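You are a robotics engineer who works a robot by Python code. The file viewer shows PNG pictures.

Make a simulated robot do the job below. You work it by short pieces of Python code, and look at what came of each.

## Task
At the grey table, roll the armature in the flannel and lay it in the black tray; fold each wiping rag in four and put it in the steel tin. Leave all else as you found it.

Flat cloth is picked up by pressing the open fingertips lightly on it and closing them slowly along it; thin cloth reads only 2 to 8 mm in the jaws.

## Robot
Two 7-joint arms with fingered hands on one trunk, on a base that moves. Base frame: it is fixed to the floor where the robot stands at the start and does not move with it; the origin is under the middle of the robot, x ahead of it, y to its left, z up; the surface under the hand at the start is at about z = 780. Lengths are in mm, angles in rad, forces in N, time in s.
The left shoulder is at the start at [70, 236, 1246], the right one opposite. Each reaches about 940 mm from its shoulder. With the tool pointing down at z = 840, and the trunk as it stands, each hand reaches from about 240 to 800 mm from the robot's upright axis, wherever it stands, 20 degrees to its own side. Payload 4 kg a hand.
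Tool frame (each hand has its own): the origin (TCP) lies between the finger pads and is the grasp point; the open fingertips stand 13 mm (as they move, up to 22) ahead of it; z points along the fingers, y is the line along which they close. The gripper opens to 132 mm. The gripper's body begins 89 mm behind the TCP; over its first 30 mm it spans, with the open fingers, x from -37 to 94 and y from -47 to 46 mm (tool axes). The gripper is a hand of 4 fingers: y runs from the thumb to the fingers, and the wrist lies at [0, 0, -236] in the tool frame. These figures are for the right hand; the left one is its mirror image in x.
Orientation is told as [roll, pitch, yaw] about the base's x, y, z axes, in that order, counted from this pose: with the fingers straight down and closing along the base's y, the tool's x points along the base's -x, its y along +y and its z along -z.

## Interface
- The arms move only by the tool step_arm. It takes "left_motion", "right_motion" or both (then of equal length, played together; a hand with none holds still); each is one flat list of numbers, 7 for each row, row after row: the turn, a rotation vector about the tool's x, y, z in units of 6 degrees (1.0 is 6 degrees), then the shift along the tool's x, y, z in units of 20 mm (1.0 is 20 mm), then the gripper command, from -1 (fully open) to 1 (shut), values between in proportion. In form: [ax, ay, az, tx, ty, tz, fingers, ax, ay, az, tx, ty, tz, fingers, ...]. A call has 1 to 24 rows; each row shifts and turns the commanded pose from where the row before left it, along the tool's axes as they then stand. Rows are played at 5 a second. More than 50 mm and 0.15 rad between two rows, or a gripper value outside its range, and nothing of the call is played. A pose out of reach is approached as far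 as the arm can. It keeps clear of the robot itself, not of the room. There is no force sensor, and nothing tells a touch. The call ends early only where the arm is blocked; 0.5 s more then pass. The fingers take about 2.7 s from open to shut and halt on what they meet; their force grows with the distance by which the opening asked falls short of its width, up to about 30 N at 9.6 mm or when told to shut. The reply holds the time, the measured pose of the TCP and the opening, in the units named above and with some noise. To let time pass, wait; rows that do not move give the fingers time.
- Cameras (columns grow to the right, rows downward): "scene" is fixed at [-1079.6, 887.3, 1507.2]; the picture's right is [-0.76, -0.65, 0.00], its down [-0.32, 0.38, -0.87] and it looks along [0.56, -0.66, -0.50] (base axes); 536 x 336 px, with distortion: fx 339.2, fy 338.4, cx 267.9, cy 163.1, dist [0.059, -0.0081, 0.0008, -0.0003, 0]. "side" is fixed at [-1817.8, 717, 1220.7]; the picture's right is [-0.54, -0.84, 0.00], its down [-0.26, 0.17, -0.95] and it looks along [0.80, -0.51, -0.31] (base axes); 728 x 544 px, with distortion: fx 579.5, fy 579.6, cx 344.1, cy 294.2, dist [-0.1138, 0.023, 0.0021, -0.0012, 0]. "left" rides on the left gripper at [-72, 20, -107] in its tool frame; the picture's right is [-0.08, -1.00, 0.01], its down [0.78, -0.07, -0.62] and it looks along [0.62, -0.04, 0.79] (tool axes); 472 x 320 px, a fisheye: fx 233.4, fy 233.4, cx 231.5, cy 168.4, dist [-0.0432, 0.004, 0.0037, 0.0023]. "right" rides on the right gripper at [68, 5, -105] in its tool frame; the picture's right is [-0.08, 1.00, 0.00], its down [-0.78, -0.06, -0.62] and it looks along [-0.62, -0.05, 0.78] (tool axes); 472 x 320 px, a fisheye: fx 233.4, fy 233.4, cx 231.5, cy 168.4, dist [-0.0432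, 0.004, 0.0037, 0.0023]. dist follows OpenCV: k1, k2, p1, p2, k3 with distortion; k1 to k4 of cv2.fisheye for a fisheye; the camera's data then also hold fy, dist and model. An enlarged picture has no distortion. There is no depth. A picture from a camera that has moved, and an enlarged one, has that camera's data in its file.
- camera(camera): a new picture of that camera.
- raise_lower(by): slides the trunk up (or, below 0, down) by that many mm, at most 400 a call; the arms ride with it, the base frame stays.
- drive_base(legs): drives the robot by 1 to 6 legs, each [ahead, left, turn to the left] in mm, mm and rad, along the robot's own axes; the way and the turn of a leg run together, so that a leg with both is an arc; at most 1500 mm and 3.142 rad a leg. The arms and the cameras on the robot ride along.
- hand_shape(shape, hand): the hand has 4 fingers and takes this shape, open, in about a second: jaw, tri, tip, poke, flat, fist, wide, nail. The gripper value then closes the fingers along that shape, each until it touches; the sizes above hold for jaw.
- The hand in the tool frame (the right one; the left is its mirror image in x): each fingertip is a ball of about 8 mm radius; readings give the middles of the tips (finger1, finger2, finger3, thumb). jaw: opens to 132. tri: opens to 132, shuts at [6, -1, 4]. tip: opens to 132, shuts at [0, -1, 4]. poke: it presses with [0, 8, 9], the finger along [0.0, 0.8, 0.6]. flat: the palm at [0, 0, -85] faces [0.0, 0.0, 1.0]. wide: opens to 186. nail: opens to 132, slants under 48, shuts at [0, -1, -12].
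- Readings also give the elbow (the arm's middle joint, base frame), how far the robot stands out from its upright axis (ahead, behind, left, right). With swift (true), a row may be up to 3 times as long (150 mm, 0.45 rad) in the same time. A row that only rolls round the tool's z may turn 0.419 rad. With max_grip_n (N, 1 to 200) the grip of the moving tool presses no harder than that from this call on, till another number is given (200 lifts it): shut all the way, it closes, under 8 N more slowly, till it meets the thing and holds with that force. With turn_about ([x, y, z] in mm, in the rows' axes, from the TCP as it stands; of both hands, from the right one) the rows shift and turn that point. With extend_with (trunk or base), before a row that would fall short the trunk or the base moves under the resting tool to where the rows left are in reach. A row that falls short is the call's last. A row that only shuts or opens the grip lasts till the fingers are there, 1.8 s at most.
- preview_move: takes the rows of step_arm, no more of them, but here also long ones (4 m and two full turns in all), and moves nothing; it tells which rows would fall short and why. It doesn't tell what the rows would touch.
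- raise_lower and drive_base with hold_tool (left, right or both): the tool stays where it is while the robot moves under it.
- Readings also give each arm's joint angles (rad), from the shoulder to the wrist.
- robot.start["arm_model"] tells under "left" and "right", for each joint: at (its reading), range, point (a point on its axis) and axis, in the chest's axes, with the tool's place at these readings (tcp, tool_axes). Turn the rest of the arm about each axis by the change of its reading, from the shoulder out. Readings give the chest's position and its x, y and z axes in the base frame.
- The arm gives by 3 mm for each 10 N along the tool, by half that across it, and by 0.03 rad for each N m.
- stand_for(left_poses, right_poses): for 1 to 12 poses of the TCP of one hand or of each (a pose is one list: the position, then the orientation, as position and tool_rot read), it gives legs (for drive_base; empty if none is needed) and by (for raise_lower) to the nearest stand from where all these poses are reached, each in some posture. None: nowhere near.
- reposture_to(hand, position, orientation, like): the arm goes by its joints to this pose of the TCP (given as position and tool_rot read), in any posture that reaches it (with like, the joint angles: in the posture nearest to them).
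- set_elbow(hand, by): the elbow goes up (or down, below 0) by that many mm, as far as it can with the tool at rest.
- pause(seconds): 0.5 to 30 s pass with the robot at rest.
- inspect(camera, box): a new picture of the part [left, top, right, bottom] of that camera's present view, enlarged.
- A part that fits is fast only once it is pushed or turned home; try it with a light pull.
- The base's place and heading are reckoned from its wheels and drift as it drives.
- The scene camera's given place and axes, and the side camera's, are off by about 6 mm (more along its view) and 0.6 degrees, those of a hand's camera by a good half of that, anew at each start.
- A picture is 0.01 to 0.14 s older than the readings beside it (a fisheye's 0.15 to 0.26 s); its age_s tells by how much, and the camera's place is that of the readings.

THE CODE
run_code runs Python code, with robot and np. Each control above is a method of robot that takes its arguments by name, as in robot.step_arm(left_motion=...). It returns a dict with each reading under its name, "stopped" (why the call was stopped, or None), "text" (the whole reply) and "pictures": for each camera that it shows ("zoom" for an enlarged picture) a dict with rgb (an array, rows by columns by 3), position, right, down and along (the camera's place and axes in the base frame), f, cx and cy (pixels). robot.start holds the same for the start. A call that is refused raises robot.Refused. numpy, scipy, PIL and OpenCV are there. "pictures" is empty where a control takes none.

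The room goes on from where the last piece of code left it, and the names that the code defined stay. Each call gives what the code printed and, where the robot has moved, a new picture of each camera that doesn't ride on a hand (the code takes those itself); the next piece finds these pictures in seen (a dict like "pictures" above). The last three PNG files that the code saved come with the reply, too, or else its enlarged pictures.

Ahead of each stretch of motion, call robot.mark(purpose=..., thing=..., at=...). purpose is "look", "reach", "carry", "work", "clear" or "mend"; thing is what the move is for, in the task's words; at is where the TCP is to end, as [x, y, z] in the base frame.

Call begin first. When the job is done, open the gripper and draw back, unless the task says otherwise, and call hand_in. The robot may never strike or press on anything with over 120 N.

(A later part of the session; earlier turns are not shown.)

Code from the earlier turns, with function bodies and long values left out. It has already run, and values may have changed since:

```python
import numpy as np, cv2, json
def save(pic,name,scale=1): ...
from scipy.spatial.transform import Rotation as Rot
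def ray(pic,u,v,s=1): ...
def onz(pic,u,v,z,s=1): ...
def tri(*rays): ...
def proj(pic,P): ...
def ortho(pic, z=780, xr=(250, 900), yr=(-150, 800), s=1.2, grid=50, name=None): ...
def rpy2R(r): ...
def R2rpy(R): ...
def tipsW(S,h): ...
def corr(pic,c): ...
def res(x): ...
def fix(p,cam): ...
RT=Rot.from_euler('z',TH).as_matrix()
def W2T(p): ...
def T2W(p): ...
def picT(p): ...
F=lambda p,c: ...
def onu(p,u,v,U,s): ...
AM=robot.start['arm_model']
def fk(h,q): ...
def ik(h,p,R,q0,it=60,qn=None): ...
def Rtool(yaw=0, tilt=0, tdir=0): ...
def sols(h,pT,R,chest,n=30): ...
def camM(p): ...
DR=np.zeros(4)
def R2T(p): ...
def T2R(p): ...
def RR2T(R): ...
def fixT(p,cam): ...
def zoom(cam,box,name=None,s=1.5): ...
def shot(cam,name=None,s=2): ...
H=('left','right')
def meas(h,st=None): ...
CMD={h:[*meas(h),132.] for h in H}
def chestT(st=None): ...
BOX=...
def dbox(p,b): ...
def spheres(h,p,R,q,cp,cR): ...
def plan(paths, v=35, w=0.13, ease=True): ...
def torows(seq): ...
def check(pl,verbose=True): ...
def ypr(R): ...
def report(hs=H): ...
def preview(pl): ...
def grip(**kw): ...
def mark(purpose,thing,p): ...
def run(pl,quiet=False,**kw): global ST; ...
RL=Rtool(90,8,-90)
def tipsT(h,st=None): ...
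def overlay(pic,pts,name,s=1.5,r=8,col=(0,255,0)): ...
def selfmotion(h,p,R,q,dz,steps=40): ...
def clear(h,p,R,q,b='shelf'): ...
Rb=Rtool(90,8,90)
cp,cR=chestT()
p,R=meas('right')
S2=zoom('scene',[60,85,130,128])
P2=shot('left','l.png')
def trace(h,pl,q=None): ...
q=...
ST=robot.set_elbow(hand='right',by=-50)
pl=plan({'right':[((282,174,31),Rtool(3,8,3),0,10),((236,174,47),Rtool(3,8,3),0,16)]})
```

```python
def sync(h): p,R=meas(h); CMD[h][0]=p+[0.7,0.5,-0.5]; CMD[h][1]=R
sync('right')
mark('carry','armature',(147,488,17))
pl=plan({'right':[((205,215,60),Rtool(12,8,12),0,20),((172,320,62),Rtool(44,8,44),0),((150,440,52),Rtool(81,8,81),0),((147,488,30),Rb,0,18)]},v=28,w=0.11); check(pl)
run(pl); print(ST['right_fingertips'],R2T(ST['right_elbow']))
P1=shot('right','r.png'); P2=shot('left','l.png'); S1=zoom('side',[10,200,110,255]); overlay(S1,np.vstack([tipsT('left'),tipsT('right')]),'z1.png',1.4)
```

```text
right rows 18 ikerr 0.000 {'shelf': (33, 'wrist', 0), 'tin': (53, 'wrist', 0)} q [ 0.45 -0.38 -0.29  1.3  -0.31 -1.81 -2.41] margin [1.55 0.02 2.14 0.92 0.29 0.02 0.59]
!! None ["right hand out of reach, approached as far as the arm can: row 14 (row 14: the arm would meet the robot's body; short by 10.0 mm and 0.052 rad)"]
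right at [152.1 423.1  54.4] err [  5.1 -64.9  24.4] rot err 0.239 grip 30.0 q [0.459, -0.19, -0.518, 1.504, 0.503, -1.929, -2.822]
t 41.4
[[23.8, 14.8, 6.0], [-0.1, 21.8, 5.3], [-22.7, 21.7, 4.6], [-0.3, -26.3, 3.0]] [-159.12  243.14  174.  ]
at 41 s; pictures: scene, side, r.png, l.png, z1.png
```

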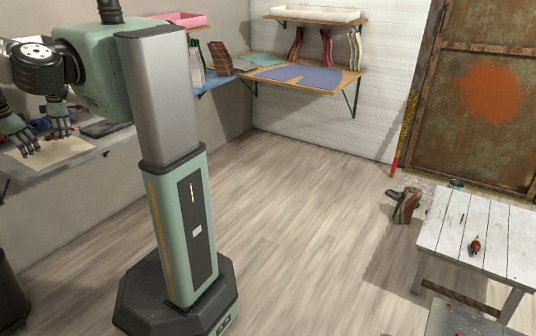

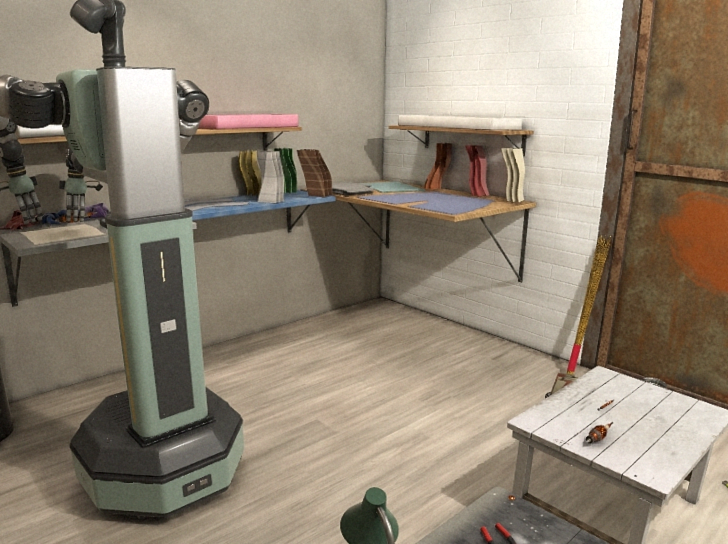

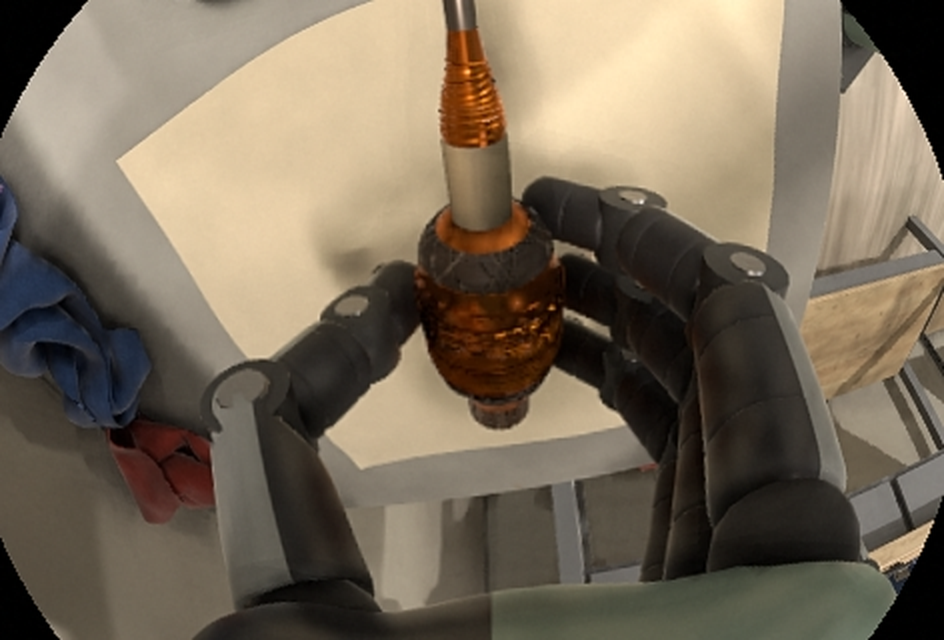

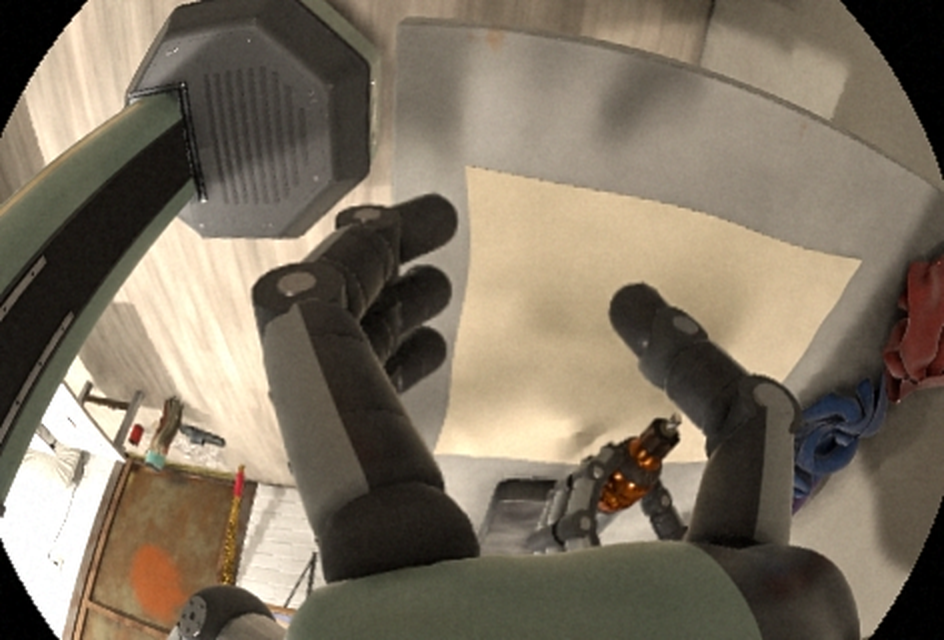

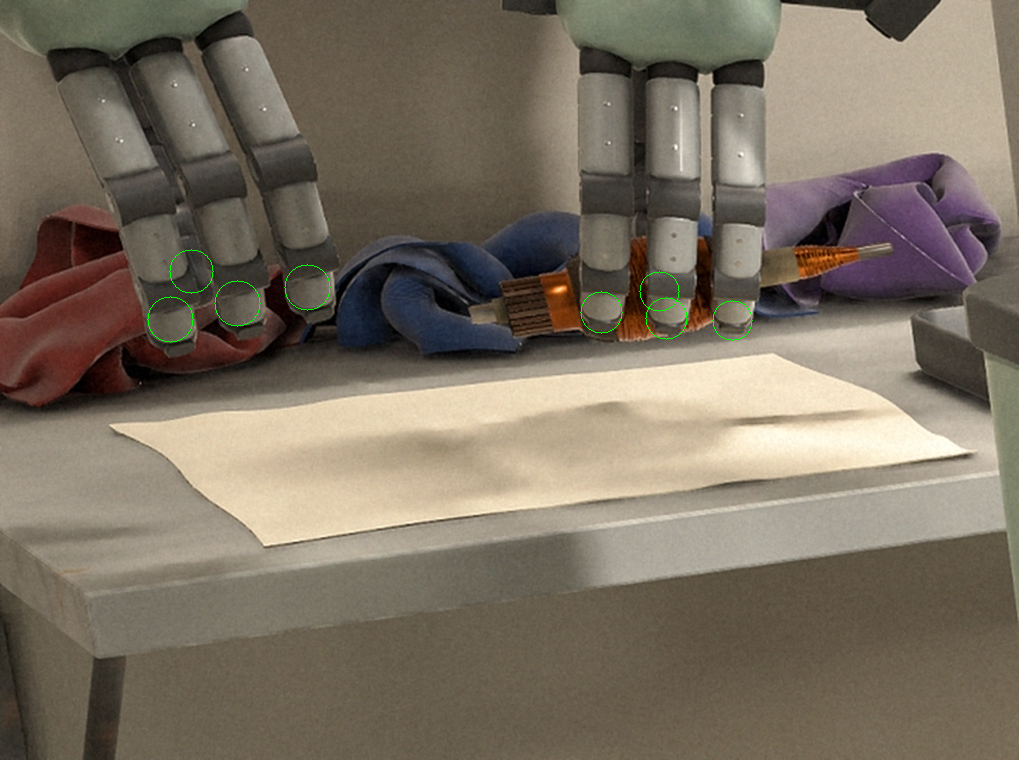

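```python
sync('right'); cp,cR=chestT(); p,R=meas('right'); q0=np.array(ST['right_joint angles']); print(ypr(R))
def selfm(h,p,R,q,first,steps=60):
    out=[]; q=np.array(q,float); prev=np.array(first,float)
    for i in range(steps):
        pp,RR,pts,axs=fk(h,q); J=np.vstack([np.cross(axs,pp-pts).T/300,axs.T]); n=np.linalg.svd(J)[2][-1]
        if n@prev<0: n=-n
        prev=n; q=q+0.1*n
        for k in range(5):
            pp,RR,pts,axs=fk(h,q); e=np.r_[(cR.T@(p-cp)-pp)/300,Rot.from_matrix(cR.T@R@RR.T).as_rotvec()]
            J=np.vstack([np.cross(axs,pp-pts).T/300,axs.T]); q=q+np.linalg.pinv(J)@e
        out.append(q.copy())
    return np.array(out)
Q=selfm('right',p,R,q0,[0,0,0,0,-1,0,0],90)
for q in Q[::5]: print(q.round(2),(fk('right',q)[2][3]@cR.T+cp).round())
qh,e=ik('right',cR.T@(np.array([147,488,110])-cp),cR.T@Rb,[1.65,0.19,-2.2,1.47,-0.43,0.26,-0.16]); print(qh,e)
for t in np.linspace(0,1,7):
    pp,RR,_,_=fk('right',q0+(qh-q0)*t); print((cR@pp+cp).round(),ypr(cR@RR))
```

```text
('z', [0.03, 0.14, -0.99], 'y', [-0.97, 0.24, 0.0])
[ 0.45 -0.21 -0.48  1.49  0.42 -1.91 -2.77] [-160.  249.  175.]
[ 0.41 -0.27 -0.34  1.51  0.03 -1.9  -2.52] [-173.  266.  173.]
[ 0.4  -0.35 -0.18  1.49 -0.36 -1.91 -2.26] [-178.  286.  178.]
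[ 0.43 -0.43 -0.02  1.45 -0.75 -1.95 -2.01] [-174.  307.  190.]
[ 0.48 -0.51  0.17  1.37 -1.11 -2.02 -1.77] [-164.  329.  209.]
[ 0.57 -0.61  0.4   1.27 -1.44 -2.15 -1.57] [-151.  351.  236.]
[ 0.69 -0.71  0.71  1.16 -1.7  -2.36 -1.45] [-138.  373.  268.]
[ 0.85 -0.79  1.06  1.07 -1.88 -2.6  -1.42] [-124.  389.  301.]
[ 1.01 -0.82  1.42  1.   -2.02 -2.84 -1.44] [-110.  395.  332.]
[ 1.18 -0.81  1.79  0.92 -2.15 -3.08 -1.5 ] [-94. 393. 358.]
[ 1.31 -0.76  2.15  0.83 -2.29 -3.33 -1.59] [-76. 381. 379.]
[ 1.39 -0.67  2.48  0.7  -2.45 -3.59 -1.72] [-57. 362. 389.]
[ 1.39 -0.57  2.76  0.54 -2.64 -3.84 -1.91] [-44. 339. 384.]
[ 1.31 -0.49  2.92  0.26 -2.81 -4.09 -2.09] [-42. 320. 356.]
[ 1.17 -0.48  2.83 -0.05 -2.65 -4.26 -1.89] [-56. 314. 317.]
[ 1.06 -0.47  2.72 -0.29 -2.4  -4.34 -1.57] [-71. 308. 287.]
[ 0.96 -0.45  2.64 -0.5  -2.12 -4.39 -1.24] [-86. 298. 259.]
[ 0.89 -0.38  2.48 -0.64 -1.9  -4.31 -0.94] [-92. 275. 240.]
[ 1.87 -0.11 -2.21  1.35 -0.81  0.44 -0.02] 0.0001448686628031136
[149. 422.  57.] ('z', [0.04, 0.14, -0.99], 'y', [-0.97, 0.24, -0.0])
[258. 519. 183.] ('z', [0.61, 0.13, -0.78], 'y', [-0.78, 0.26, -0.56])
[260. 658. 300.] ('z', [0.82, 0.41, -0.4], 'y', [-0.53, 0.26, -0.81])
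[181. 771. 319.] ('z', [0.63, 0.74, -0.25], 'y', [-0.52, 0.15, -0.84])
[109. 785. 233.] ('z', [0.31, 0.83, -0.46], 'y', [-0.67, -0.15, -0.72])
[105. 676. 130.] ('z', [0.1, 0.58, -0.81], 'y', [-0.87, -0.34, -0.36])
[147. 488. 110.] ('z', [0.0, 0.14, -0.99], 'y', [-1.0, -0.0, -0.0])
at 41 s; pictures: none, as the robot has not moved
```

```python
lo,hi=np.array(AM['right']['range']).T
wr=p-236*R[:,2]
for tl in (15,22,30,38):
  for dv in (0,-40):
    Rn=Rot.from_rotvec([0,-np.radians(tl),0]).as_matrix()@R; pn=wr+[0,dv,0]+236*Rn[:,2]
    q=q0.copy()
    for t in np.linspace(0,1,6):
        Rt=Rot.from_rotvec([0,-np.radians(tl*t),0]).as_matrix()@R; q,e=ik('right',cR.T@(wr+[0,dv*t,0]+236*Rt[:,2]-cp),cR.T@Rt,q)
    Q=selfm('right',pn,Rn,q,[0,0,0,0,-1,0,0],70); el=np.array([fk('right',x)[2][3]@cR.T+cp for x in Q])
    k=np.argmax(el[:,2]>440) if (el[:,2]>440).any() else len(Q)-1
    print(tl,dv,pn.round(),'min margins',np.minimum(Q[:k]-lo,hi-Q[:k]).min(0).round(2),'max elbow v',el[:k,1].max().round(),'end',Q[k].round(2),el[k].round(),min(clear('right',pn,Rn,x) for x in Q[:k]))
```

```text
15 0 [212. 423.  64.] min margins [ 1.45  0.12  0.74  1.01 -0.25  0.32  0.21] max elbow v 263.0 end [ 1.56  0.16 -1.89  1.39 -1.02 -0.18 -0.13] [ 15. 135. 451.] (47, 'j5')
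15 -40 [212. 383.  64.] min margins [ 1.5  -0.34 -0.38  0.63 -1.52 -1.61  0.15] max elbow v 375.0 end [ 1.47 -0.42  3.    0.66 -3.03 -3.63 -2.41] [-18. 298. 402.] (79, 'j5')
22 0 [239. 423.  74.] min margins [1.48 0.23 0.79 1.01 0.06 0.45 0.21] max elbow v 238.0 end [ 1.53  0.18 -1.84  1.4  -1.   -0.33 -0.19] [ 13. 128. 442.] (59, 'j5')
22 -40 [239. 383.  74.] min margins [ 1.47  0.26  0.77  0.94 -0.03  0.43  0.15] max elbow v 224.0 end [ 1.54  0.29 -1.86  1.48 -0.98 -0.33 -0.21] [  8.  92. 447.] (60, 'j5')
30 0 [268. 423.  90.] min margins [1.45 0.24 0.74 1.01 0.3  0.58 0.21] max elbow v 233.0 end [ 1.55  0.19 -1.89  1.42 -0.91 -0.44 -0.2 ] [ 14. 127. 449.] (71, 'j5')
30 -40 [268. 383.  90.] min margins [1.48 0.27 0.79 0.94 0.26 0.56 0.14] max elbow v 222.0 end [ 1.53  0.31 -1.85  1.49 -0.91 -0.47 -0.27] [  7.  86. 442.] (72, 'j5')
38 0 [294. 423. 109.] min margins [1.48 0.26 0.77 1.01 0.5  0.69 0.22] max elbow v 228.0 end [ 1.53  0.21 -1.86  1.43 -0.85 -0.58 -0.29] [ 12. 119. 442.] (80, 'j5')
38 -40 [294. 383. 109.] min margins [1.45 0.28 0.72 0.94 0.5  0.69 0.15] max elbow v 219.0 end [ 1.56  0.31 -1.91  1.51 -0.8  -0.57 -0.3 ] [  7.  85. 452.] (83, 'j5')
at 41 s; pictures: none, as the robot has not moved
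```

```python
ws=[]
for tl in (14,28):
    Rn=Rot.from_rotvec([0,-np.radians(tl),0]).as_matrix()@R; ws.append((wr+236*Rn[:,2]-[0,0,0],Rn,0))
pl=plan({'right':ws},v=25,w=0.1); check(pl)
mark('mend','armature',ws[-1][0]); run(pl)
ST=robot.set_elbow(hand='right',by=290); print(ST['stopped'],[l for l in ST['text'].split('\n') if l.split(':')[0] not in robot.start]); report(['right']); print(R2T(ST['right_elbow']),ST['right_fingertips'])
```

```text
right rows 7 ikerr 0.001 {} q [ 0.47 -0.18 -0.53  1.48  0.48 -1.45 -2.86] margin [1.62 0.2  2.03 1.03 0.96 0.09 0.14]
right at [259.6 423.1  87.1] err [-1.3 -0.   1.7] rot err 0.004 grip 30.0 q [0.468, -0.127, -0.517, 1.531, 0.183, -1.475, -2.576]
t 43.2
None ['right hand out of reach, approached as far as the arm can: row 1']
right at [260.1 422.4  86.7] err [-0.7 -0.7  1.3] rot err 0.004 grip 30.0 q [1.094, 0.22, -1.162, 1.379, -1.213, -0.86, -0.614]
[-20.75 114.95 318.  ] [[23.8, 14.8, 6.0], [-0.1, 21.8, 5.3], [-22.7, 21.7, 4.6], [-0.3, -26.3, 3.0]]
at 46 s; pictures: scene, side
```

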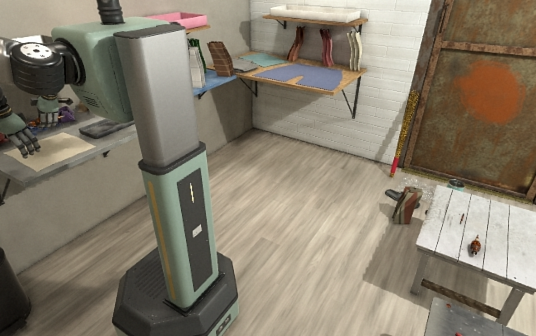

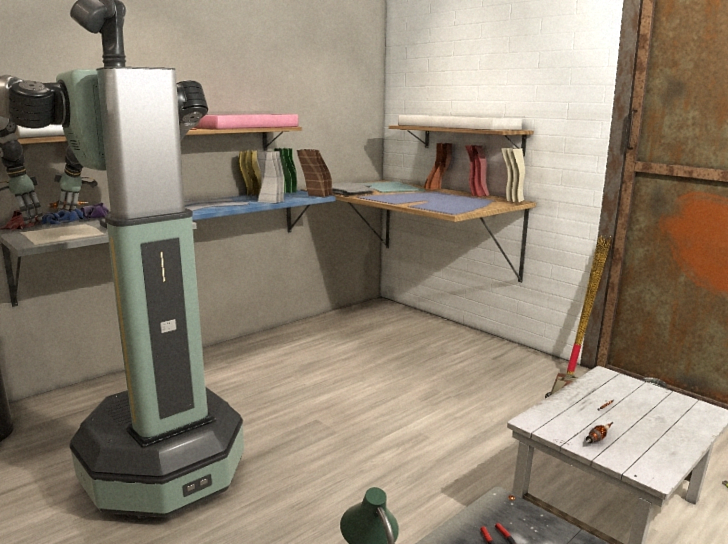

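```python
ST=robot.set_elbow(hand='right',by=140); print(ST['stopped'],[l for l in ST['text'].split('\n') if l.split(':')[0] not in robot.start]); report(['right']); print(R2T(ST['right_elbow']))
def run(pl,quiet=False,**kw):
    global ST
    rows={h:torows(s) for h,s in pl.items()}; N=len(next(iter(rows.values()))); nc=int(np.ceil(N/24)); cuts=np.linspace(0,N,nc+1).round().astype(int)
    for a,b in zip(cuts[:-1],cuts[1:]):
        ST=robot.step_arm(**{h+'_motion':[float(x) for x in r[a:b].ravel()] for h,r in rows.items()},**kw)
        for h in pl: CMD[h]=list(pl[h][b])
        short=[l for l in ST['text'].split('\n') if (':' not in l or l.split(':')[0] not in robot.start) and 'joints allow a turn' not in l]
        if ST['stopped'] or short: print('!!',ST['stopped'],short)
        if ST['stopped'] or any('out of reach' in l for l in short):
            report(pl.keys())
            for h in pl: sync(h)
            raise RuntimeError('stopped')
    if not quiet: report(pl.keys()); print('t',ST['time'])
if R2T(ST['right_elbow'])[2]>400:
    mark('carry','armature',(147,488,17))
    pl=plan({'right':[((185,465,58),Rot.from_rotvec([0,-np.radians(10),0]).as_matrix()@Rtool(85,8,85),0),((147,488,28),Rb,0,16)]},v=24,w=0.1); check(pl)
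    run(pl); print(ST['right_fingertips'],R2T(ST['right_elbow']))
    P1=shot('right'); P2=shot('left','l.png'); S1=zoom('side',[10,200,110,255]); overlay(S1,np.vstack([tipsT('left'),tipsT('right')]),'z1.png',1.4)
    P3=zoom('right',[60,0,420,260],'z2.png',2)
```

```text
None []
right at [259.7 423.2  86.6] err [-1.1  0.2  1.2] rot err 0.005 grip 30.0 q [1.59, 0.187, -1.925, 1.454, -0.918, -0.398, -0.148]
[ 13.28 127.27 458.9 ]
right rows 9 ikerr 0.000 {} q [ 1.5  -0.06 -1.9   1.14 -1.11  0.12 -0.34] margin [1.38 0.34 0.64 1.09 0.36 1.62 2.66]
right at [146.  487.3  29.1] err [-1.  -0.7  1.1] rot err 0.004 grip 30.0 q [1.496, -0.038, -1.881, 1.169, -1.126, 0.091, -0.332]
t 49.9
[[23.8, 14.8, 6.0], [-0.1, 21.8, 5.3], [-22.7, 21.7, 4.6], [-0.3, -26.3, 3.0]] [ 10.75 206.36 428.  ]
at 50 s; pictures: scene, side, l.png, z1.png, z2.png
```

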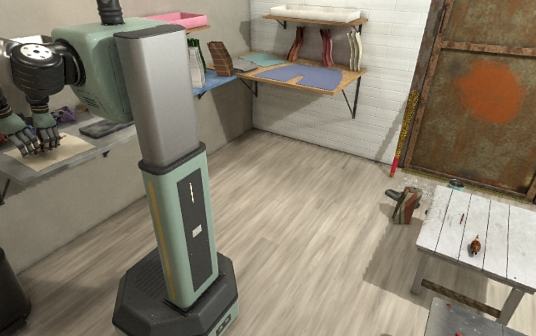

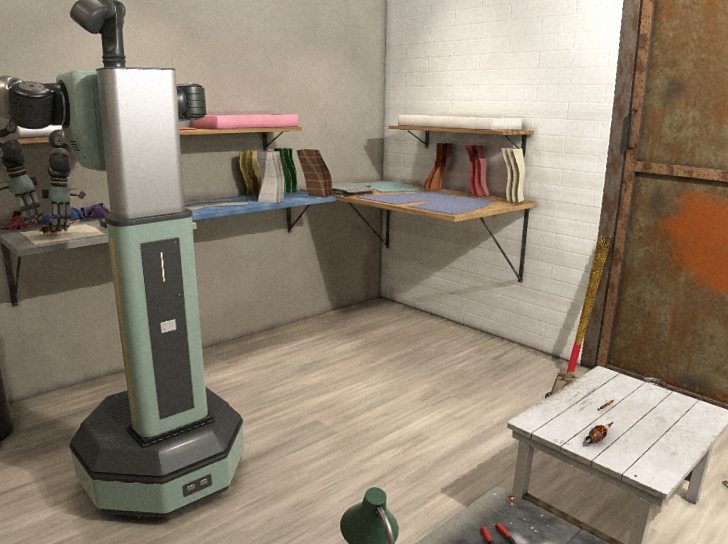

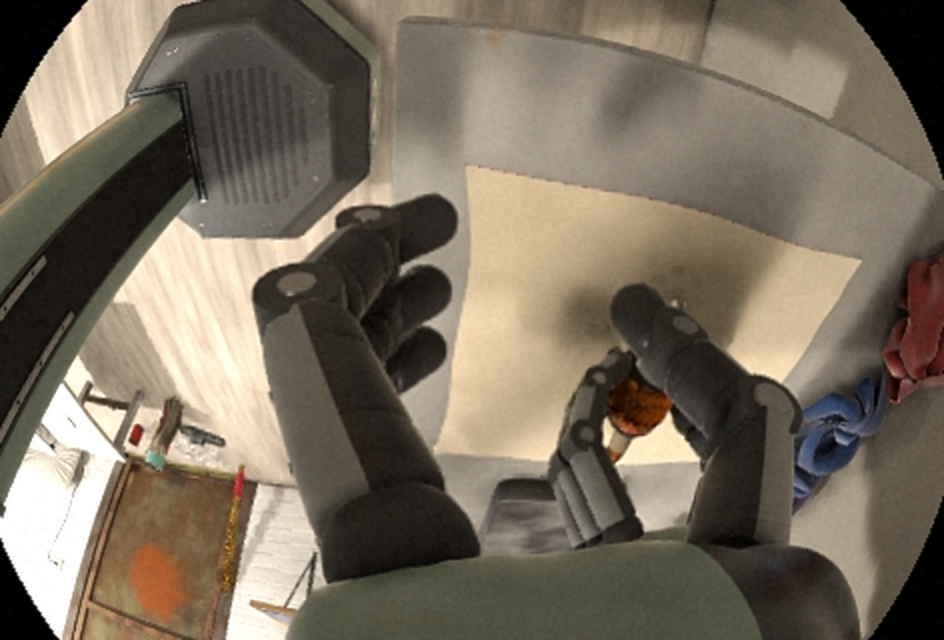

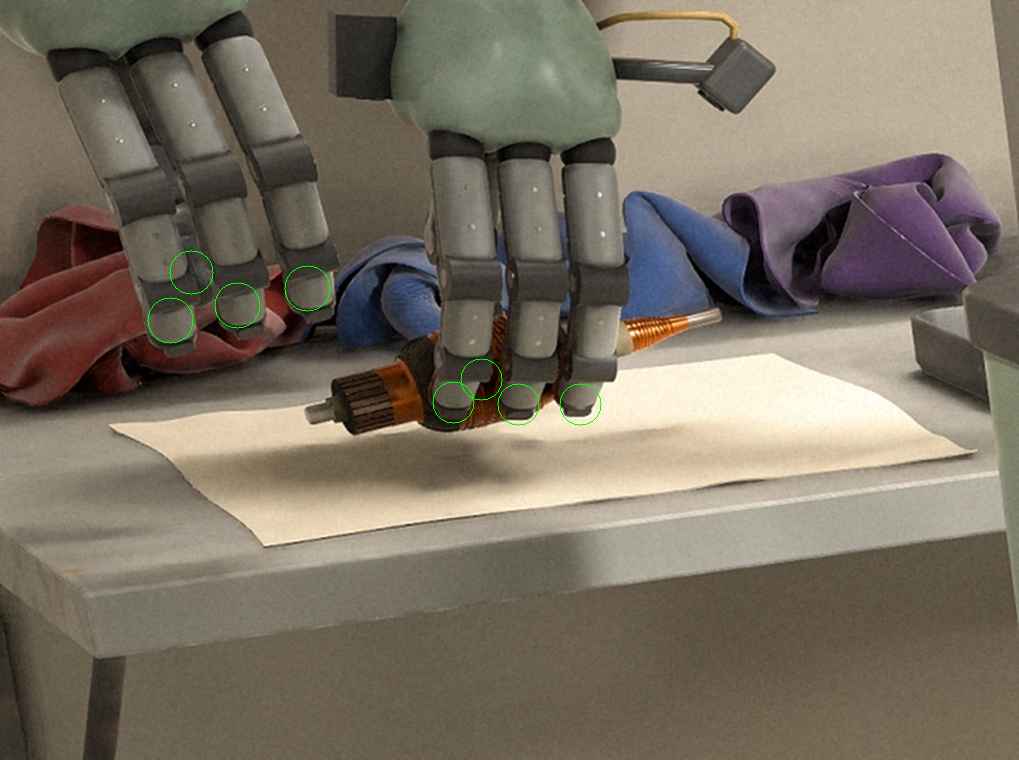

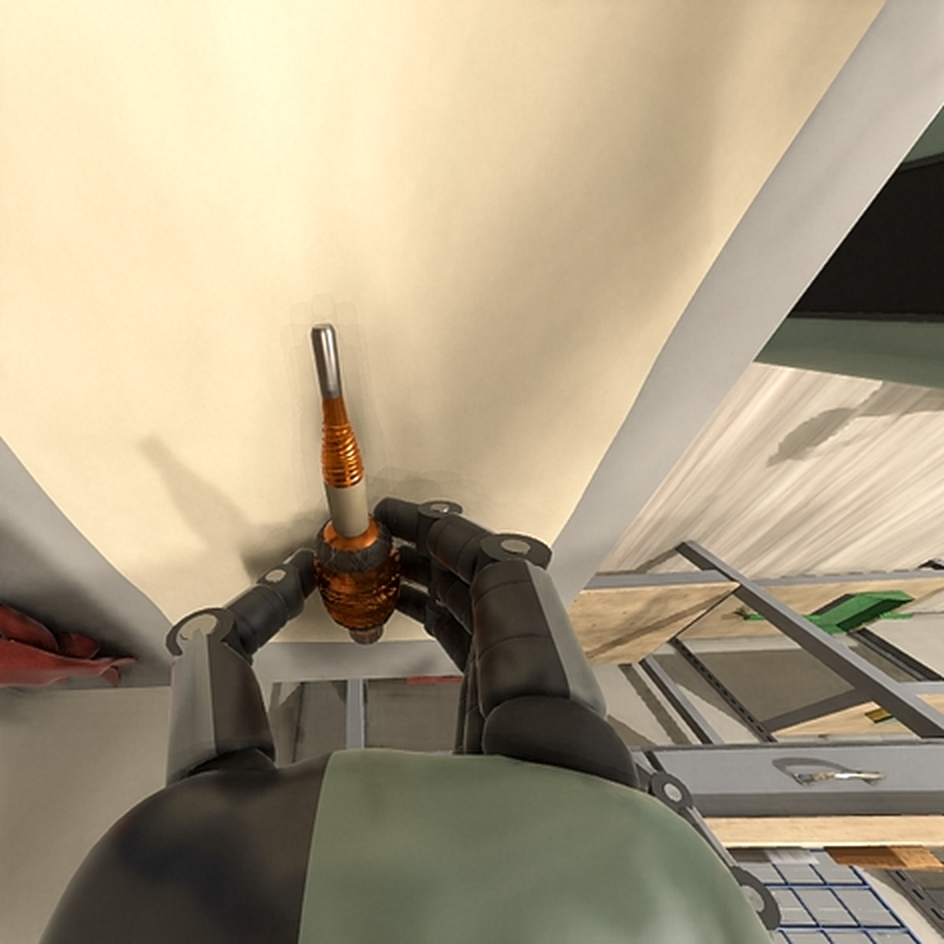

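```python
S2=zoom('scene',[5,125,85,175],'z1.png',2)
print('tip',tri(ray(S1,720,313,1.4),ray(P3,322,330,2)))
print('end',tri(ray(S1,306,413,1.4),ray(P2,677,301,2)))
print('fnl',onz(P2,467,166,1.8,2),'(30.9,601.4)  ffl',onz(P2,861,260,2,2),'(294.5,594.7) fnr',onz(P2,436,453,2.7,2),'(28.3,353.6)')
```

```text
tip (array([147.25, 404.15,  45.55]), [0.5, 0.5])
end (array([138.4 , 556.97,  28.43]), [1.5, 1.5])
fnl [ 31.03 599.44   1.8 ] (30.9,601.4)  ffl [289.44 588.65   2.  ] (294.5,594.7) fnr [ 25.35 359.65   2.7 ] (28.3,353.6)
at 50 s; pictures: z1.png
```

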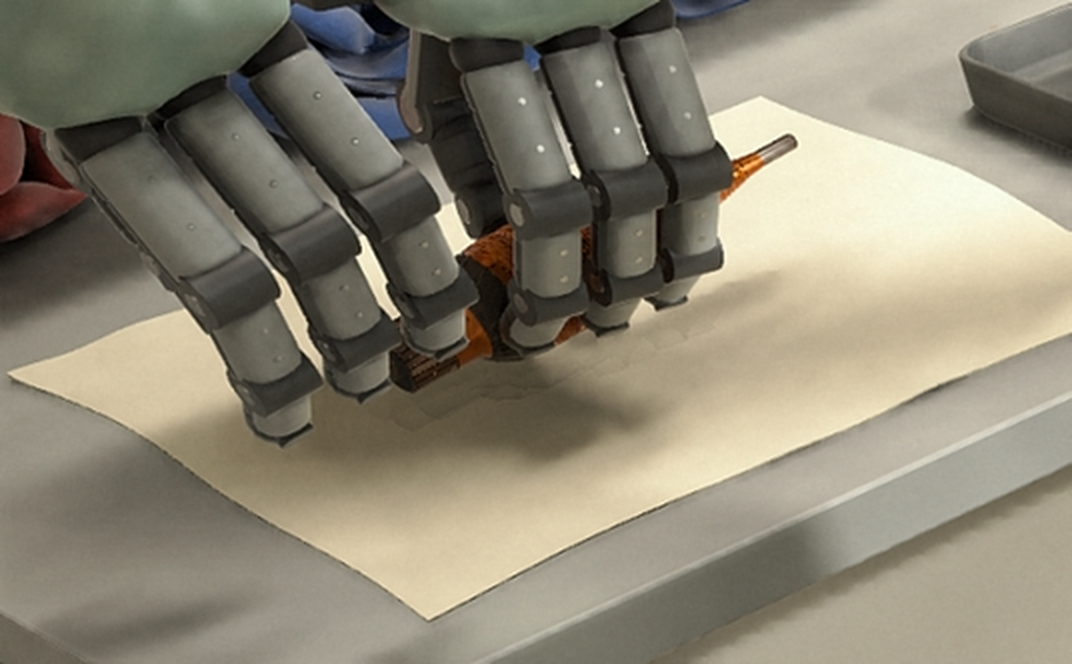

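```python
Rc=Rtool(87,8,87)
run(plan({'right':[((148,484,16.5),Rc,0,7)]}))
mark('clear','armature',(148,484,70))
run(plan({'right':[(None,None,38),(None,None,46),(None,None,54)]},ease=False),quiet=True)
print(ST['right_grip_width'],ST['right_fingertips'])
R90=Rtool(90,0)
mark('reach','flannel',(48,395,14))
pl=plan({'right':[((148,482,62),Rc,56,16),((100,435,75),Rtool(89,4,90),42),((48,395,34),R90,24,22)],
         'left':[((54,596,92),RL,46),((52,580,70),Rtool(90,4,-90),36),((49,558,36),R90,24,22)]},v=28); check(pl); run(pl)
P1=zoom('right',[100,20,400,260],'z1.png',2); P2=zoom('left',[100,20,400,260],'z2.png',2); S1=zoom('side',[10,200,110,255]); overlay(S1,np.vstack([tipsT('left'),tipsT('right')]),'z3.png',1.4)
```

```text
right at [147.5 483.8  17.1] err [-0.5 -0.2  0.6] rot err 0.004 grip 30.0 q [1.471, -0.033, -1.883, 1.164, -1.112, 0.063, -0.297]
t 50.9
54.3 [[22.7, 34.0, 5.3], [0.2, 35.8, 4.9], [-22.2, 34.3, 5.5], [0.1, -37.0, 2.9]]
left rows 11 ikerr 0.180 {} q [-1.13  2.55  0.66  2.1  -0.74 -0.   -0.22] margin [0.02 0.02 1.8  0.41 0.62 1.89 2.68]
right rows 11 ikerr 0.001 {} q [ 1.52  0.18 -1.88  1.69 -1.26 -0.09 -0.07] margin [1.39 0.35 0.68 0.82 0.19 1.9  2.69]
!! None ['left hand out of reach, approached as far as the arm can: row 7 (row 7: joint 1, 2 at its end (1 is at the shoulder); short by 10.0 mm and 0.017 rad)']
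right at [ 91.7 428.6  75.4] err [43.7 33.6 41.4] rot err 0.060 grip 36.9 q [1.62, 0.131, -1.868, 1.581, -1.22, 0.045, -0.105]
left at [ 53.1 585.4  71.8] err [ 4.1 27.4 35.8] rot err 0.085 grip 33.6 q [-1.15, 2.55, 0.721, 2.051, -0.803, 0.066, -0.236]
Traceback (most recent call last):
  File "code38", line 10, in <module>
    'left':[((54,596,92),RL,46),((52,580,70),Rtool(90,4,-90),36),((49,558,36),R90,24,22)]},v=28); check(pl); run(pl)
                                                                                                             ~~~^^^^
  File "code36", line 14, in run
    raise RuntimeError('stopped')
RuntimeError: stopped
at 55 s; pictures: scene, side
```

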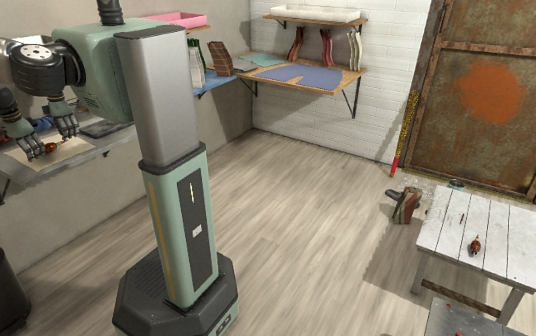

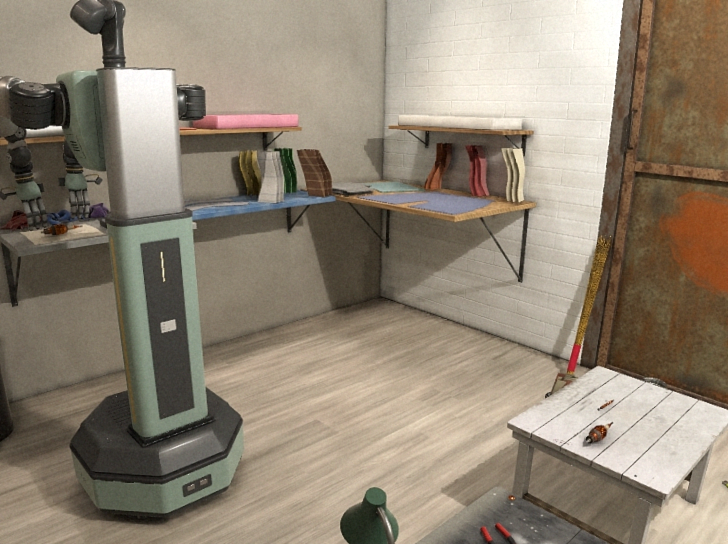

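```python
sync('left'); sync('right'); cp,cR=chestT()
q0=np.array(ST['left_joint angles'])
def jpath(h,q0,q1,n=9):
    for t in np.linspace(0,1,n):
        q=q0+(q1-q0)*t; pp,RR,pts,_=fk(h,q); P=cR@pp+cp; print(P.round(),ypr(cR@RR),(pts[3]@cR.T+cp).round(),clear(h,P,cR@RR,q))
for tgt in [(49,560,110)]:
    for qs in ([1.5,0.4,-1.85,1.9,-1.2,0,0],[1.9,0.5,-2.3,2.0,-.8,0.1,-0.3]):
        qh,e=ik('left',cR.T@(np.array(tgt)-cp),cR.T@R90,qs); print(qh,e); jpath('left',q0,qh)
S1=zoom('side',[10,200,110,255],'z1.png',1.3)
```

```text
[ 1.71  0.65 -1.88  2.02 -1.32  0.   -0.21] 4.499813037124827e-06
[ 50. 584.  74.] ('z', [0.01, -0.08, -1.0], 'y', [-1.0, -0.0, -0.01]) [-49. 810. 563.] (175, 'wrist')
[ 83. 765. 134.] ('z', [0.13, 0.08, -0.99], 'y', [-0.93, -0.33, -0.15]) [-138.  881.  613.] (173, 'wrist')
[ 46. 872. 155.] ('z', [0.16, 0.09, -0.98], 'y', [-0.77, -0.6, -0.19]) [-232.  936.  603.] (242, 'palm')
[  5. 886. 124.] ('z', [0.16, -0.03, -0.99], 'y', [-0.64, -0.76, -0.08]) [-295.  970.  544.] (298, 'palm')
[ -5. 820.  78.] ('z', [0.14, -0.22, -0.96], 'y', [-0.62, -0.78, 0.09]) [-305.  981.  463.] (297, 'wrist')
[  8. 710.  57.] ('z', [0.08, -0.39, -0.92], 'y', [-0.71, -0.67, 0.22]) [-259.  968.  397.] (250, 'wrist')
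[ 19. 605.  65.] ('z', [-0.02, -0.43, -0.9], 'y', [-0.85, -0.46, 0.24]) [-178.  934.  375.] (201, 'j5')
[ 25. 548.  83.] ('z', [-0.08, -0.3, -0.95], 'y', [-0.96, -0.22, 0.15]) [-94. 882. 410.] (178, 'j5')
[ 49. 560. 110.] ('z', [-0.0, 0.0, -1.0], 'y', [-1.0, 0.0, -0.0]) [-39. 819. 494.] (173, 'wrist')
[ 2.02  0.5  -2.3   2.06 -0.96  0.13 -0.12] 0.00032814732778989287
[ 50. 584.  74.] ('z', [0.01, -0.08, -1.0], 'y', [-1.0, -0.0, -0.01]) [-49. 810. 563.] (175, 'wrist')
[ 81. 769. 135.] ('z', [0.14, 0.05, -0.99], 'y', [-0.92, -0.37, -0.15]) [-148.  886.  616.] (178, 'wrist')
[ 43. 863. 147.] ('z', [0.19, 0.0, -0.98], 'y', [-0.74, -0.66, -0.15]) [-248.  944.  597.] (250, 'palm')
[ 13. 847. 108.] ('z', [0.22, -0.18, -0.96], 'y', [-0.6, -0.8, 0.01]) [-306.  975.  524.] (293, 'palm')
[ 17. 743.  71.] ('z', [0.21, -0.42, -0.88], 'y', [-0.62, -0.76, 0.21]) [-296.  979.  438.] (281, 'palm')
[ 27. 607.  70.] ('z', [0.11, -0.59, -0.8], 'y', [-0.75, -0.58, 0.33]) [-228.  957.  384.] (230, 'wrist')
[ 17. 505.  85.] ('z', [-0.05, -0.59, -0.81], 'y', [-0.89, -0.34, 0.3]) [-135.  912.  393.] (198, 'j5')
[ 10. 485.  90.] ('z', [-0.12, -0.38, -0.92], 'y', [-0.98, -0.12, 0.18]) [-60. 851. 466.] (185, 'wrist')
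[ 49. 560. 110.] ('z', [0.0, -0.0, -1.0], 'y', [-1.0, 0.0, -0.0]) [-39. 780. 580.] (173, 'wrist')
at 55 s; pictures: z1.png
```

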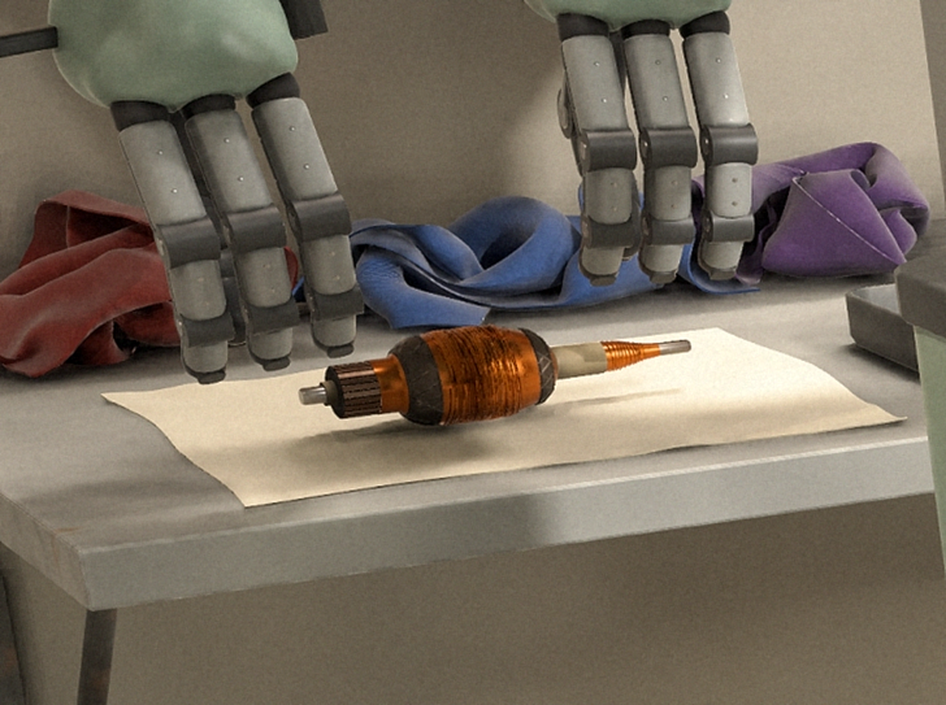

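```python
def dev(h,q0,q1):
    P=np.array([cR@fk(h,q0+(q1-q0)*t)[0]+cp for t in np.linspace(0,1,21)]); a,b=P[0],P[-1]; d=b-a
    t=np.clip((P-a)@d/max(d@d,1e-9),0,1); return np.linalg.norm(P-a-t[:,None]*d,axis=1).max().round(),P[:,2].min().round(),P[:,1].min().round(),P[:,1].max().round()
for a in [(50,584,74),(45,700,120),(30,780,130),(10,840,130)]:
    qa=q0.copy()
    for t in np.linspace(0,1,6): qa,e=ik('left',cR.T@(np.array([50,584,74])*(1-t)+np.array(a)*t-cp),cR.T@R90,qa)
    for b in [(49,570,100),(45,680,120),(30,780,130)]:
        qb,e2=ik('left',cR.T@(np.array(b)-cp),cR.T@R90,[1.7,0.75,-1.9,2.0,-1.3,0,-0.2]); print(a,b,dev('left',qa,qb),qb.round(2),round(e2,3))
```

```text
(50, 584, 74) (49, 570, 100) (np.float64(307.0), np.float64(53.0), np.float64(556.0), np.float64(894.0)) [ 1.7   0.67 -1.9   2.02 -1.3  -0.02 -0.24] 0.0
(50, 584, 74) (45, 680, 120) (np.float64(247.0), np.float64(77.0), np.float64(595.0), np.float64(918.0)) [ 1.78  0.97 -1.94  2.06 -1.34  0.01 -0.5 ] 0.001
(50, 584, 74) (30, 780, 130) (np.float64(193.0), np.float64(84.0), np.float64(595.0), np.float64(958.0)) [ 1.85  1.23 -1.98  2.03 -1.4   0.02 -0.79] 0.001
(45, 700, 120) (49, 570, 100) (np.float64(170.0), np.float64(58.0), np.float64(551.0), np.float64(862.0)) [ 1.7   0.67 -1.9   2.02 -1.3  -0.02 -0.24] 0.0
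(45, 700, 120) (45, 680, 120) (np.float64(193.0), np.float64(78.0), np.float64(664.0), np.float64(883.0)) [ 1.78  0.97 -1.94  2.06 -1.34  0.01 -0.5 ] 0.001
(45, 700, 120) (30, 780, 130) (np.float64(151.0), np.float64(95.0), np.float64(700.0), np.float64(917.0)) [ 1.85  1.23 -1.98  2.03 -1.4   0.02 -0.79] 0.001
(30, 780, 130) (49, 570, 100) (np.float64(88.0), np.float64(55.0), np.float64(549.0), np.float64(854.0)) [ 1.7   0.67 -1.9   2.02 -1.3  -0.02 -0.24] 0.0
(30, 780, 130) (45, 680, 120) (np.float64(101.0), np.float64(74.0), np.float64(661.0), np.float64(868.0)) [ 1.78  0.97 -1.94  2.06 -1.34  0.01 -0.5 ] 0.001
(30, 780, 130) (30, 780, 130) (np.float64(130.0), np.float64(91.0), np.float64(767.0), np.float64(895.0)) [ 1.85  1.23 -1.98  2.03 -1.4   0.02 -0.79] 0.001
(10, 840, 130) (49, 570, 100) (np.float64(79.0), np.float64(51.0), np.float64(548.0), np.float64(862.0)) [ 1.7   0.67 -1.9   2.02 -1.3  -0.02 -0.24] 0.0
(10, 840, 130) (45, 680, 120) (np.float64(72.0), np.float64(70.0), np.float64(660.0), np.float64(870.0)) [ 1.78  0.97 -1.94  2.06 -1.34  0.01 -0.5 ] 0.001
(10, 840, 130) (30, 780, 130) (np.float64(64.0), np.float64(87.0), np.float64(766.0), np.float64(887.0)) [ 1.85  1.23 -1.98  2.03 -1.4   0.02 -0.79] 0.001
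at 55 s; pictures: none, as the robot has not moved
```

```python
def check(pl,verbose=True):
    cp,cR=chestT(); allS={}; EM=0
    for h in H:
        seq=pl.get(h) or [CMD[h]]*len(next(iter(pl.values())))
        q=np.array(ST[h+'_joint angles']); worst={}; emax=0; SS=[]; lo,hi=np.array(AM[h]['range']).T; mg=np.full(7,9.)
        for i,(p,R,g) in enumerate(seq):
            q,e=ik(h,cR.T@(p-cp),cR.T@R,q); emax=max(emax,e); S=spheres(h,p,R,q,cp,cR); SS.append(S); mg=np.minimum(mg,np.minimum(q-lo,hi-q))
            for nme,c,r in S:
                for b in BOX:
                    d=dbox(c,BOX[b])-r
                    if d<worst.get(b,(1e9,))[0]: worst[b]=(round(d),nme,i)
        allS[h]=SS
        if h in pl:
            EM=max(EM,emax*100,max(8-x[0] for x in worst.values()))
            if verbose: print(h,'rows',len(seq)-1,'ikerr %.3f'%emax,{b:x for b,x in worst.items() if x[0]<50},'q',q,'min margin %.2f (J%d)'%(mg.min(),mg.argmin()+1))
    d=min((round(np.linalg.norm(a[1]-b[1])-a[2]-b[2]),a[0],b[0],i) for i,(A,B) in enumerate(zip(allS['left'],allS['right'])) for a in A for b in B)
    if verbose and d[0]<50: print('arm-arm',d)
    return EM<1 and d[0]>3
def go(paths,v=30,w=0.12,ease=True,quiet=False,**kw):
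    pl=plan(paths,v=v,w=w,ease=ease)
    if not check(pl,verbose=not quiet): check(pl); raise RuntimeError('check failed, nothing moved')
    run(pl,quiet=quiet,**kw); return pl
def repost(h,p,R,like):
    global ST
    Rw=RT@Rot.from_euler('z',-DR[0]).as_matrix()@R
    ST=robot.reposture_to(hand=h,position=T2R(p).tolist(),orientation=R2rpy(Rw).tolist(),like=[float(x) for x in like])
    print(ST['stopped'],[l for l in ST['text'].split('\n') if l.split(':')[0] not in robot.start and 'allow' not in l]); CMD[h][0]=np.array(p,float); CMD[h][1]=R; report([h])
mark('mend','flannel',(49,575,105))
go({'left':[((45,660,115),Rtool(90,2,-90),26),((30,770,135),R90,24)]},v=38)
qb,e=ik('left',cR.T@(np.array([49,575,105])-cp),cR.T@R90,[1.8,0.6,-2.0,2.0,-1.2,0,-0.2]); print(qb,dev('left',np.array(ST['left_joint angles']),qb))
repost('left',(49,575,105),R90,qb)
```

```text
left rows 7 ikerr 0.018 {} q [-0.75  2.18  0.4   2.09 -0.98  0.17 -0.66] min margin 0.02 (J1)
left rows 7 ikerr 0.018 {} q [-0.75  2.18  0.4   2.09 -0.98  0.17 -0.66] min margin 0.02 (J1)
Traceback (most recent call last):
  File "code41", line 30, in <module>
    go({'left':[((45,660,115),Rtool(90,2,-90),26),((30,770,135),R90,24)]},v=38)
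    ~~^^^^^^^^^^^^^^^^^^^^^^^^^^^^^^^^^^^^^^^^^^^^^^^^^^^^^^^^^^^^^^^^^^^^^^^^^
  File "code41", line 22, in go
    if not check(pl,verbose=not quiet): check(pl); raise RuntimeError('check failed, nothing moved')
                                                   ^^^^^^^^^^^^^^^^^^^^^^^^^^^^^^^^^^^^^^^^^^^^^^^^^
RuntimeError: check failed, nothing moved
at 55 s; pictures: none, as the robot has not moved
```

```python
run(plan({'left':[((45,660,115),Rtool(90,2,-90),26),((30,770,135),R90,24)]},v=38))
qb,e=ik('left',cR.T@(np.array([49,575,105])-cp),cR.T@R90,[1.8,0.6,-2.0,2.0,-1.2,0,-0.2]); print(qb,dev('left',np.array(ST['left_joint angles']),qb))
repost('left',(49,575,105),R90,qb)
P1=shot('right'); P2=shot('left'); ortho(P1,z=2,xr=(-20,380),yr=(300,700),s=1.8,name='a.png'); ortho(P2,z=2,xr=(-20,380),yr=(300,700),s=1.8,name='b.png');
```

```text
left at [ 30.  769.5 136.1] err [ 0.  -0.5  1.1] rot err 0.006 grip 24.3 q [-0.757, 2.162, 0.431, 2.1, -1.009, 0.159, -0.656]
t 57.2
[ 1.8   0.66 -2.02  2.04 -1.22  0.03 -0.22] (np.float64(86.0), np.float64(65.0), np.float64(540.0), np.float64(844.0))
None []
left at [ 48.8 575.1 105.2] err [-0.2  0.1  0.2] rot err 0.004 grip 24.3 q [1.766, 0.674, -1.976, 2.051, -1.248, 0.003, -0.222]
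at 63 s; pictures: scene, side, a.png, b.png
```

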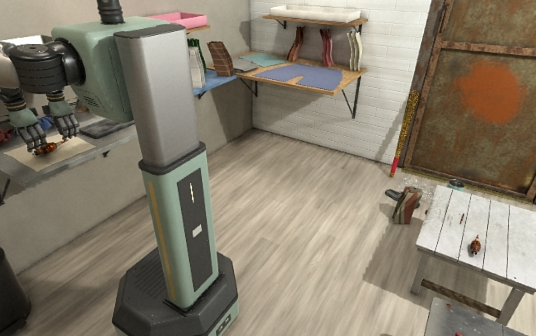

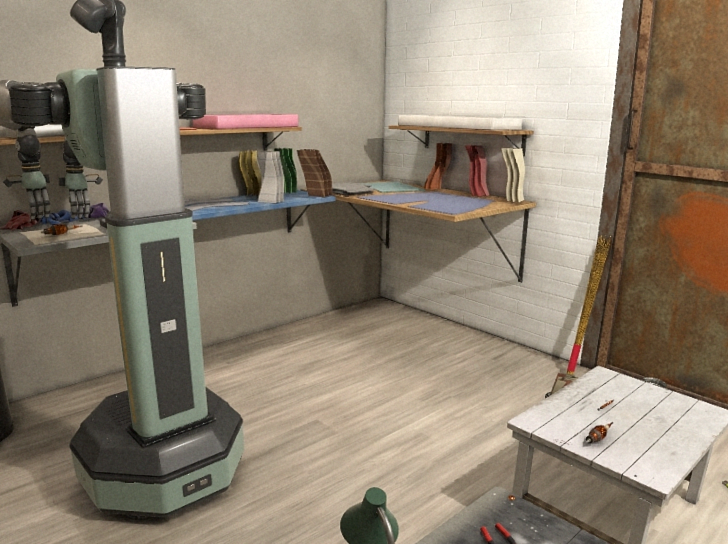

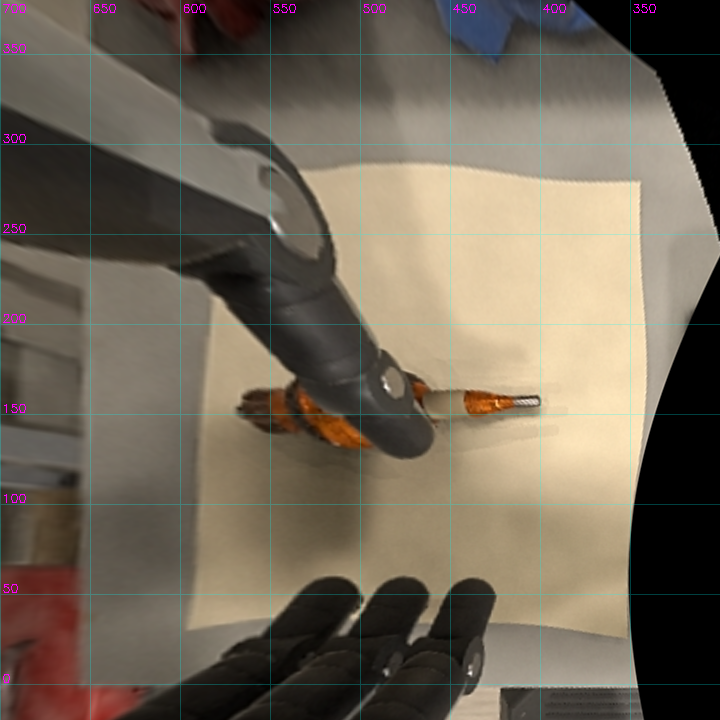

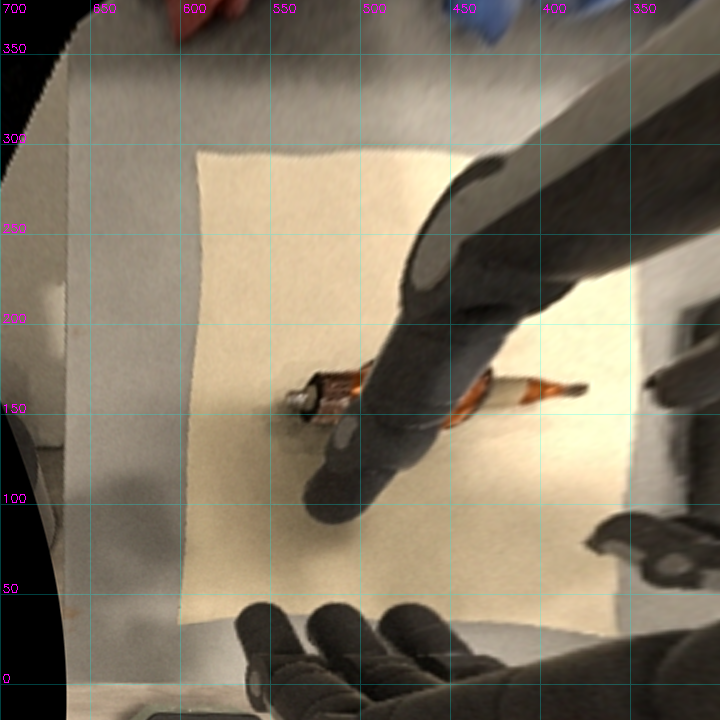

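```python
mark('reach','flannel',(42,395,12))
go({'right':[((55,402,55),Rtool(90,1,90),26),((42,395,18),R90,24,14)],'left':[((49,562,58),R90,24),((49,558,20),R90,24,14)]},v=26)
def hz(h,name,s=1.6,box=None):
    box=box or ([165,60,305,200] if h=='right' else [170,70,310,210])
    return zoom(h,box,name,s)
P1=hz('right','z1.png'); P2=hz('left','z2.png'); S1=zoom('side',[15,210,110,255]); overlay(S1,np.vstack([tipsT('left'),tipsT('right')]),'z3.png',1.4)
print(tipsT('left'),tipsT('right'))
```

```text
left rows 6 ikerr 0.001 {} q [ 1.59  0.58 -2.05  1.9  -1.12 -0.13 -0.28] min margin 0.22 (J5)
right rows 6 ikerr 0.001 {} q [ 1.53  0.16 -1.95  1.69 -1.19 -0.09 -0.05] min margin 0.24 (J5)
right at [ 40.  393.6  18.3] err [-2.  -1.4  0.3] rot err 0.006 grip 24.6 q [1.522, 0.176, -1.939, 1.717, -1.197, -0.101, -0.042]
left at [ 48.2 558.6  20.1] err [-0.8  0.6  0.1] rot err 0.005 grip 24.3 q [1.585, 0.59, -2.03, 1.92, -1.136, -0.14, -0.274]
t 64.9
[[ 28.61 581.91  14.98]
 [ 27.93 558.41  15.3 ]
 [ 27.44 535.1   14.72]
 [ 70.43 557.63  16.11]] [[ 18.95 370.51  12.85]
 [ 18.73 393.41  12.96]
 [ 19.32 416.91  13.18]
 [ 62.64 393.23  14.73]]
at 65 s; pictures: scene, side, z1.png, z2.png, z3.png
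```

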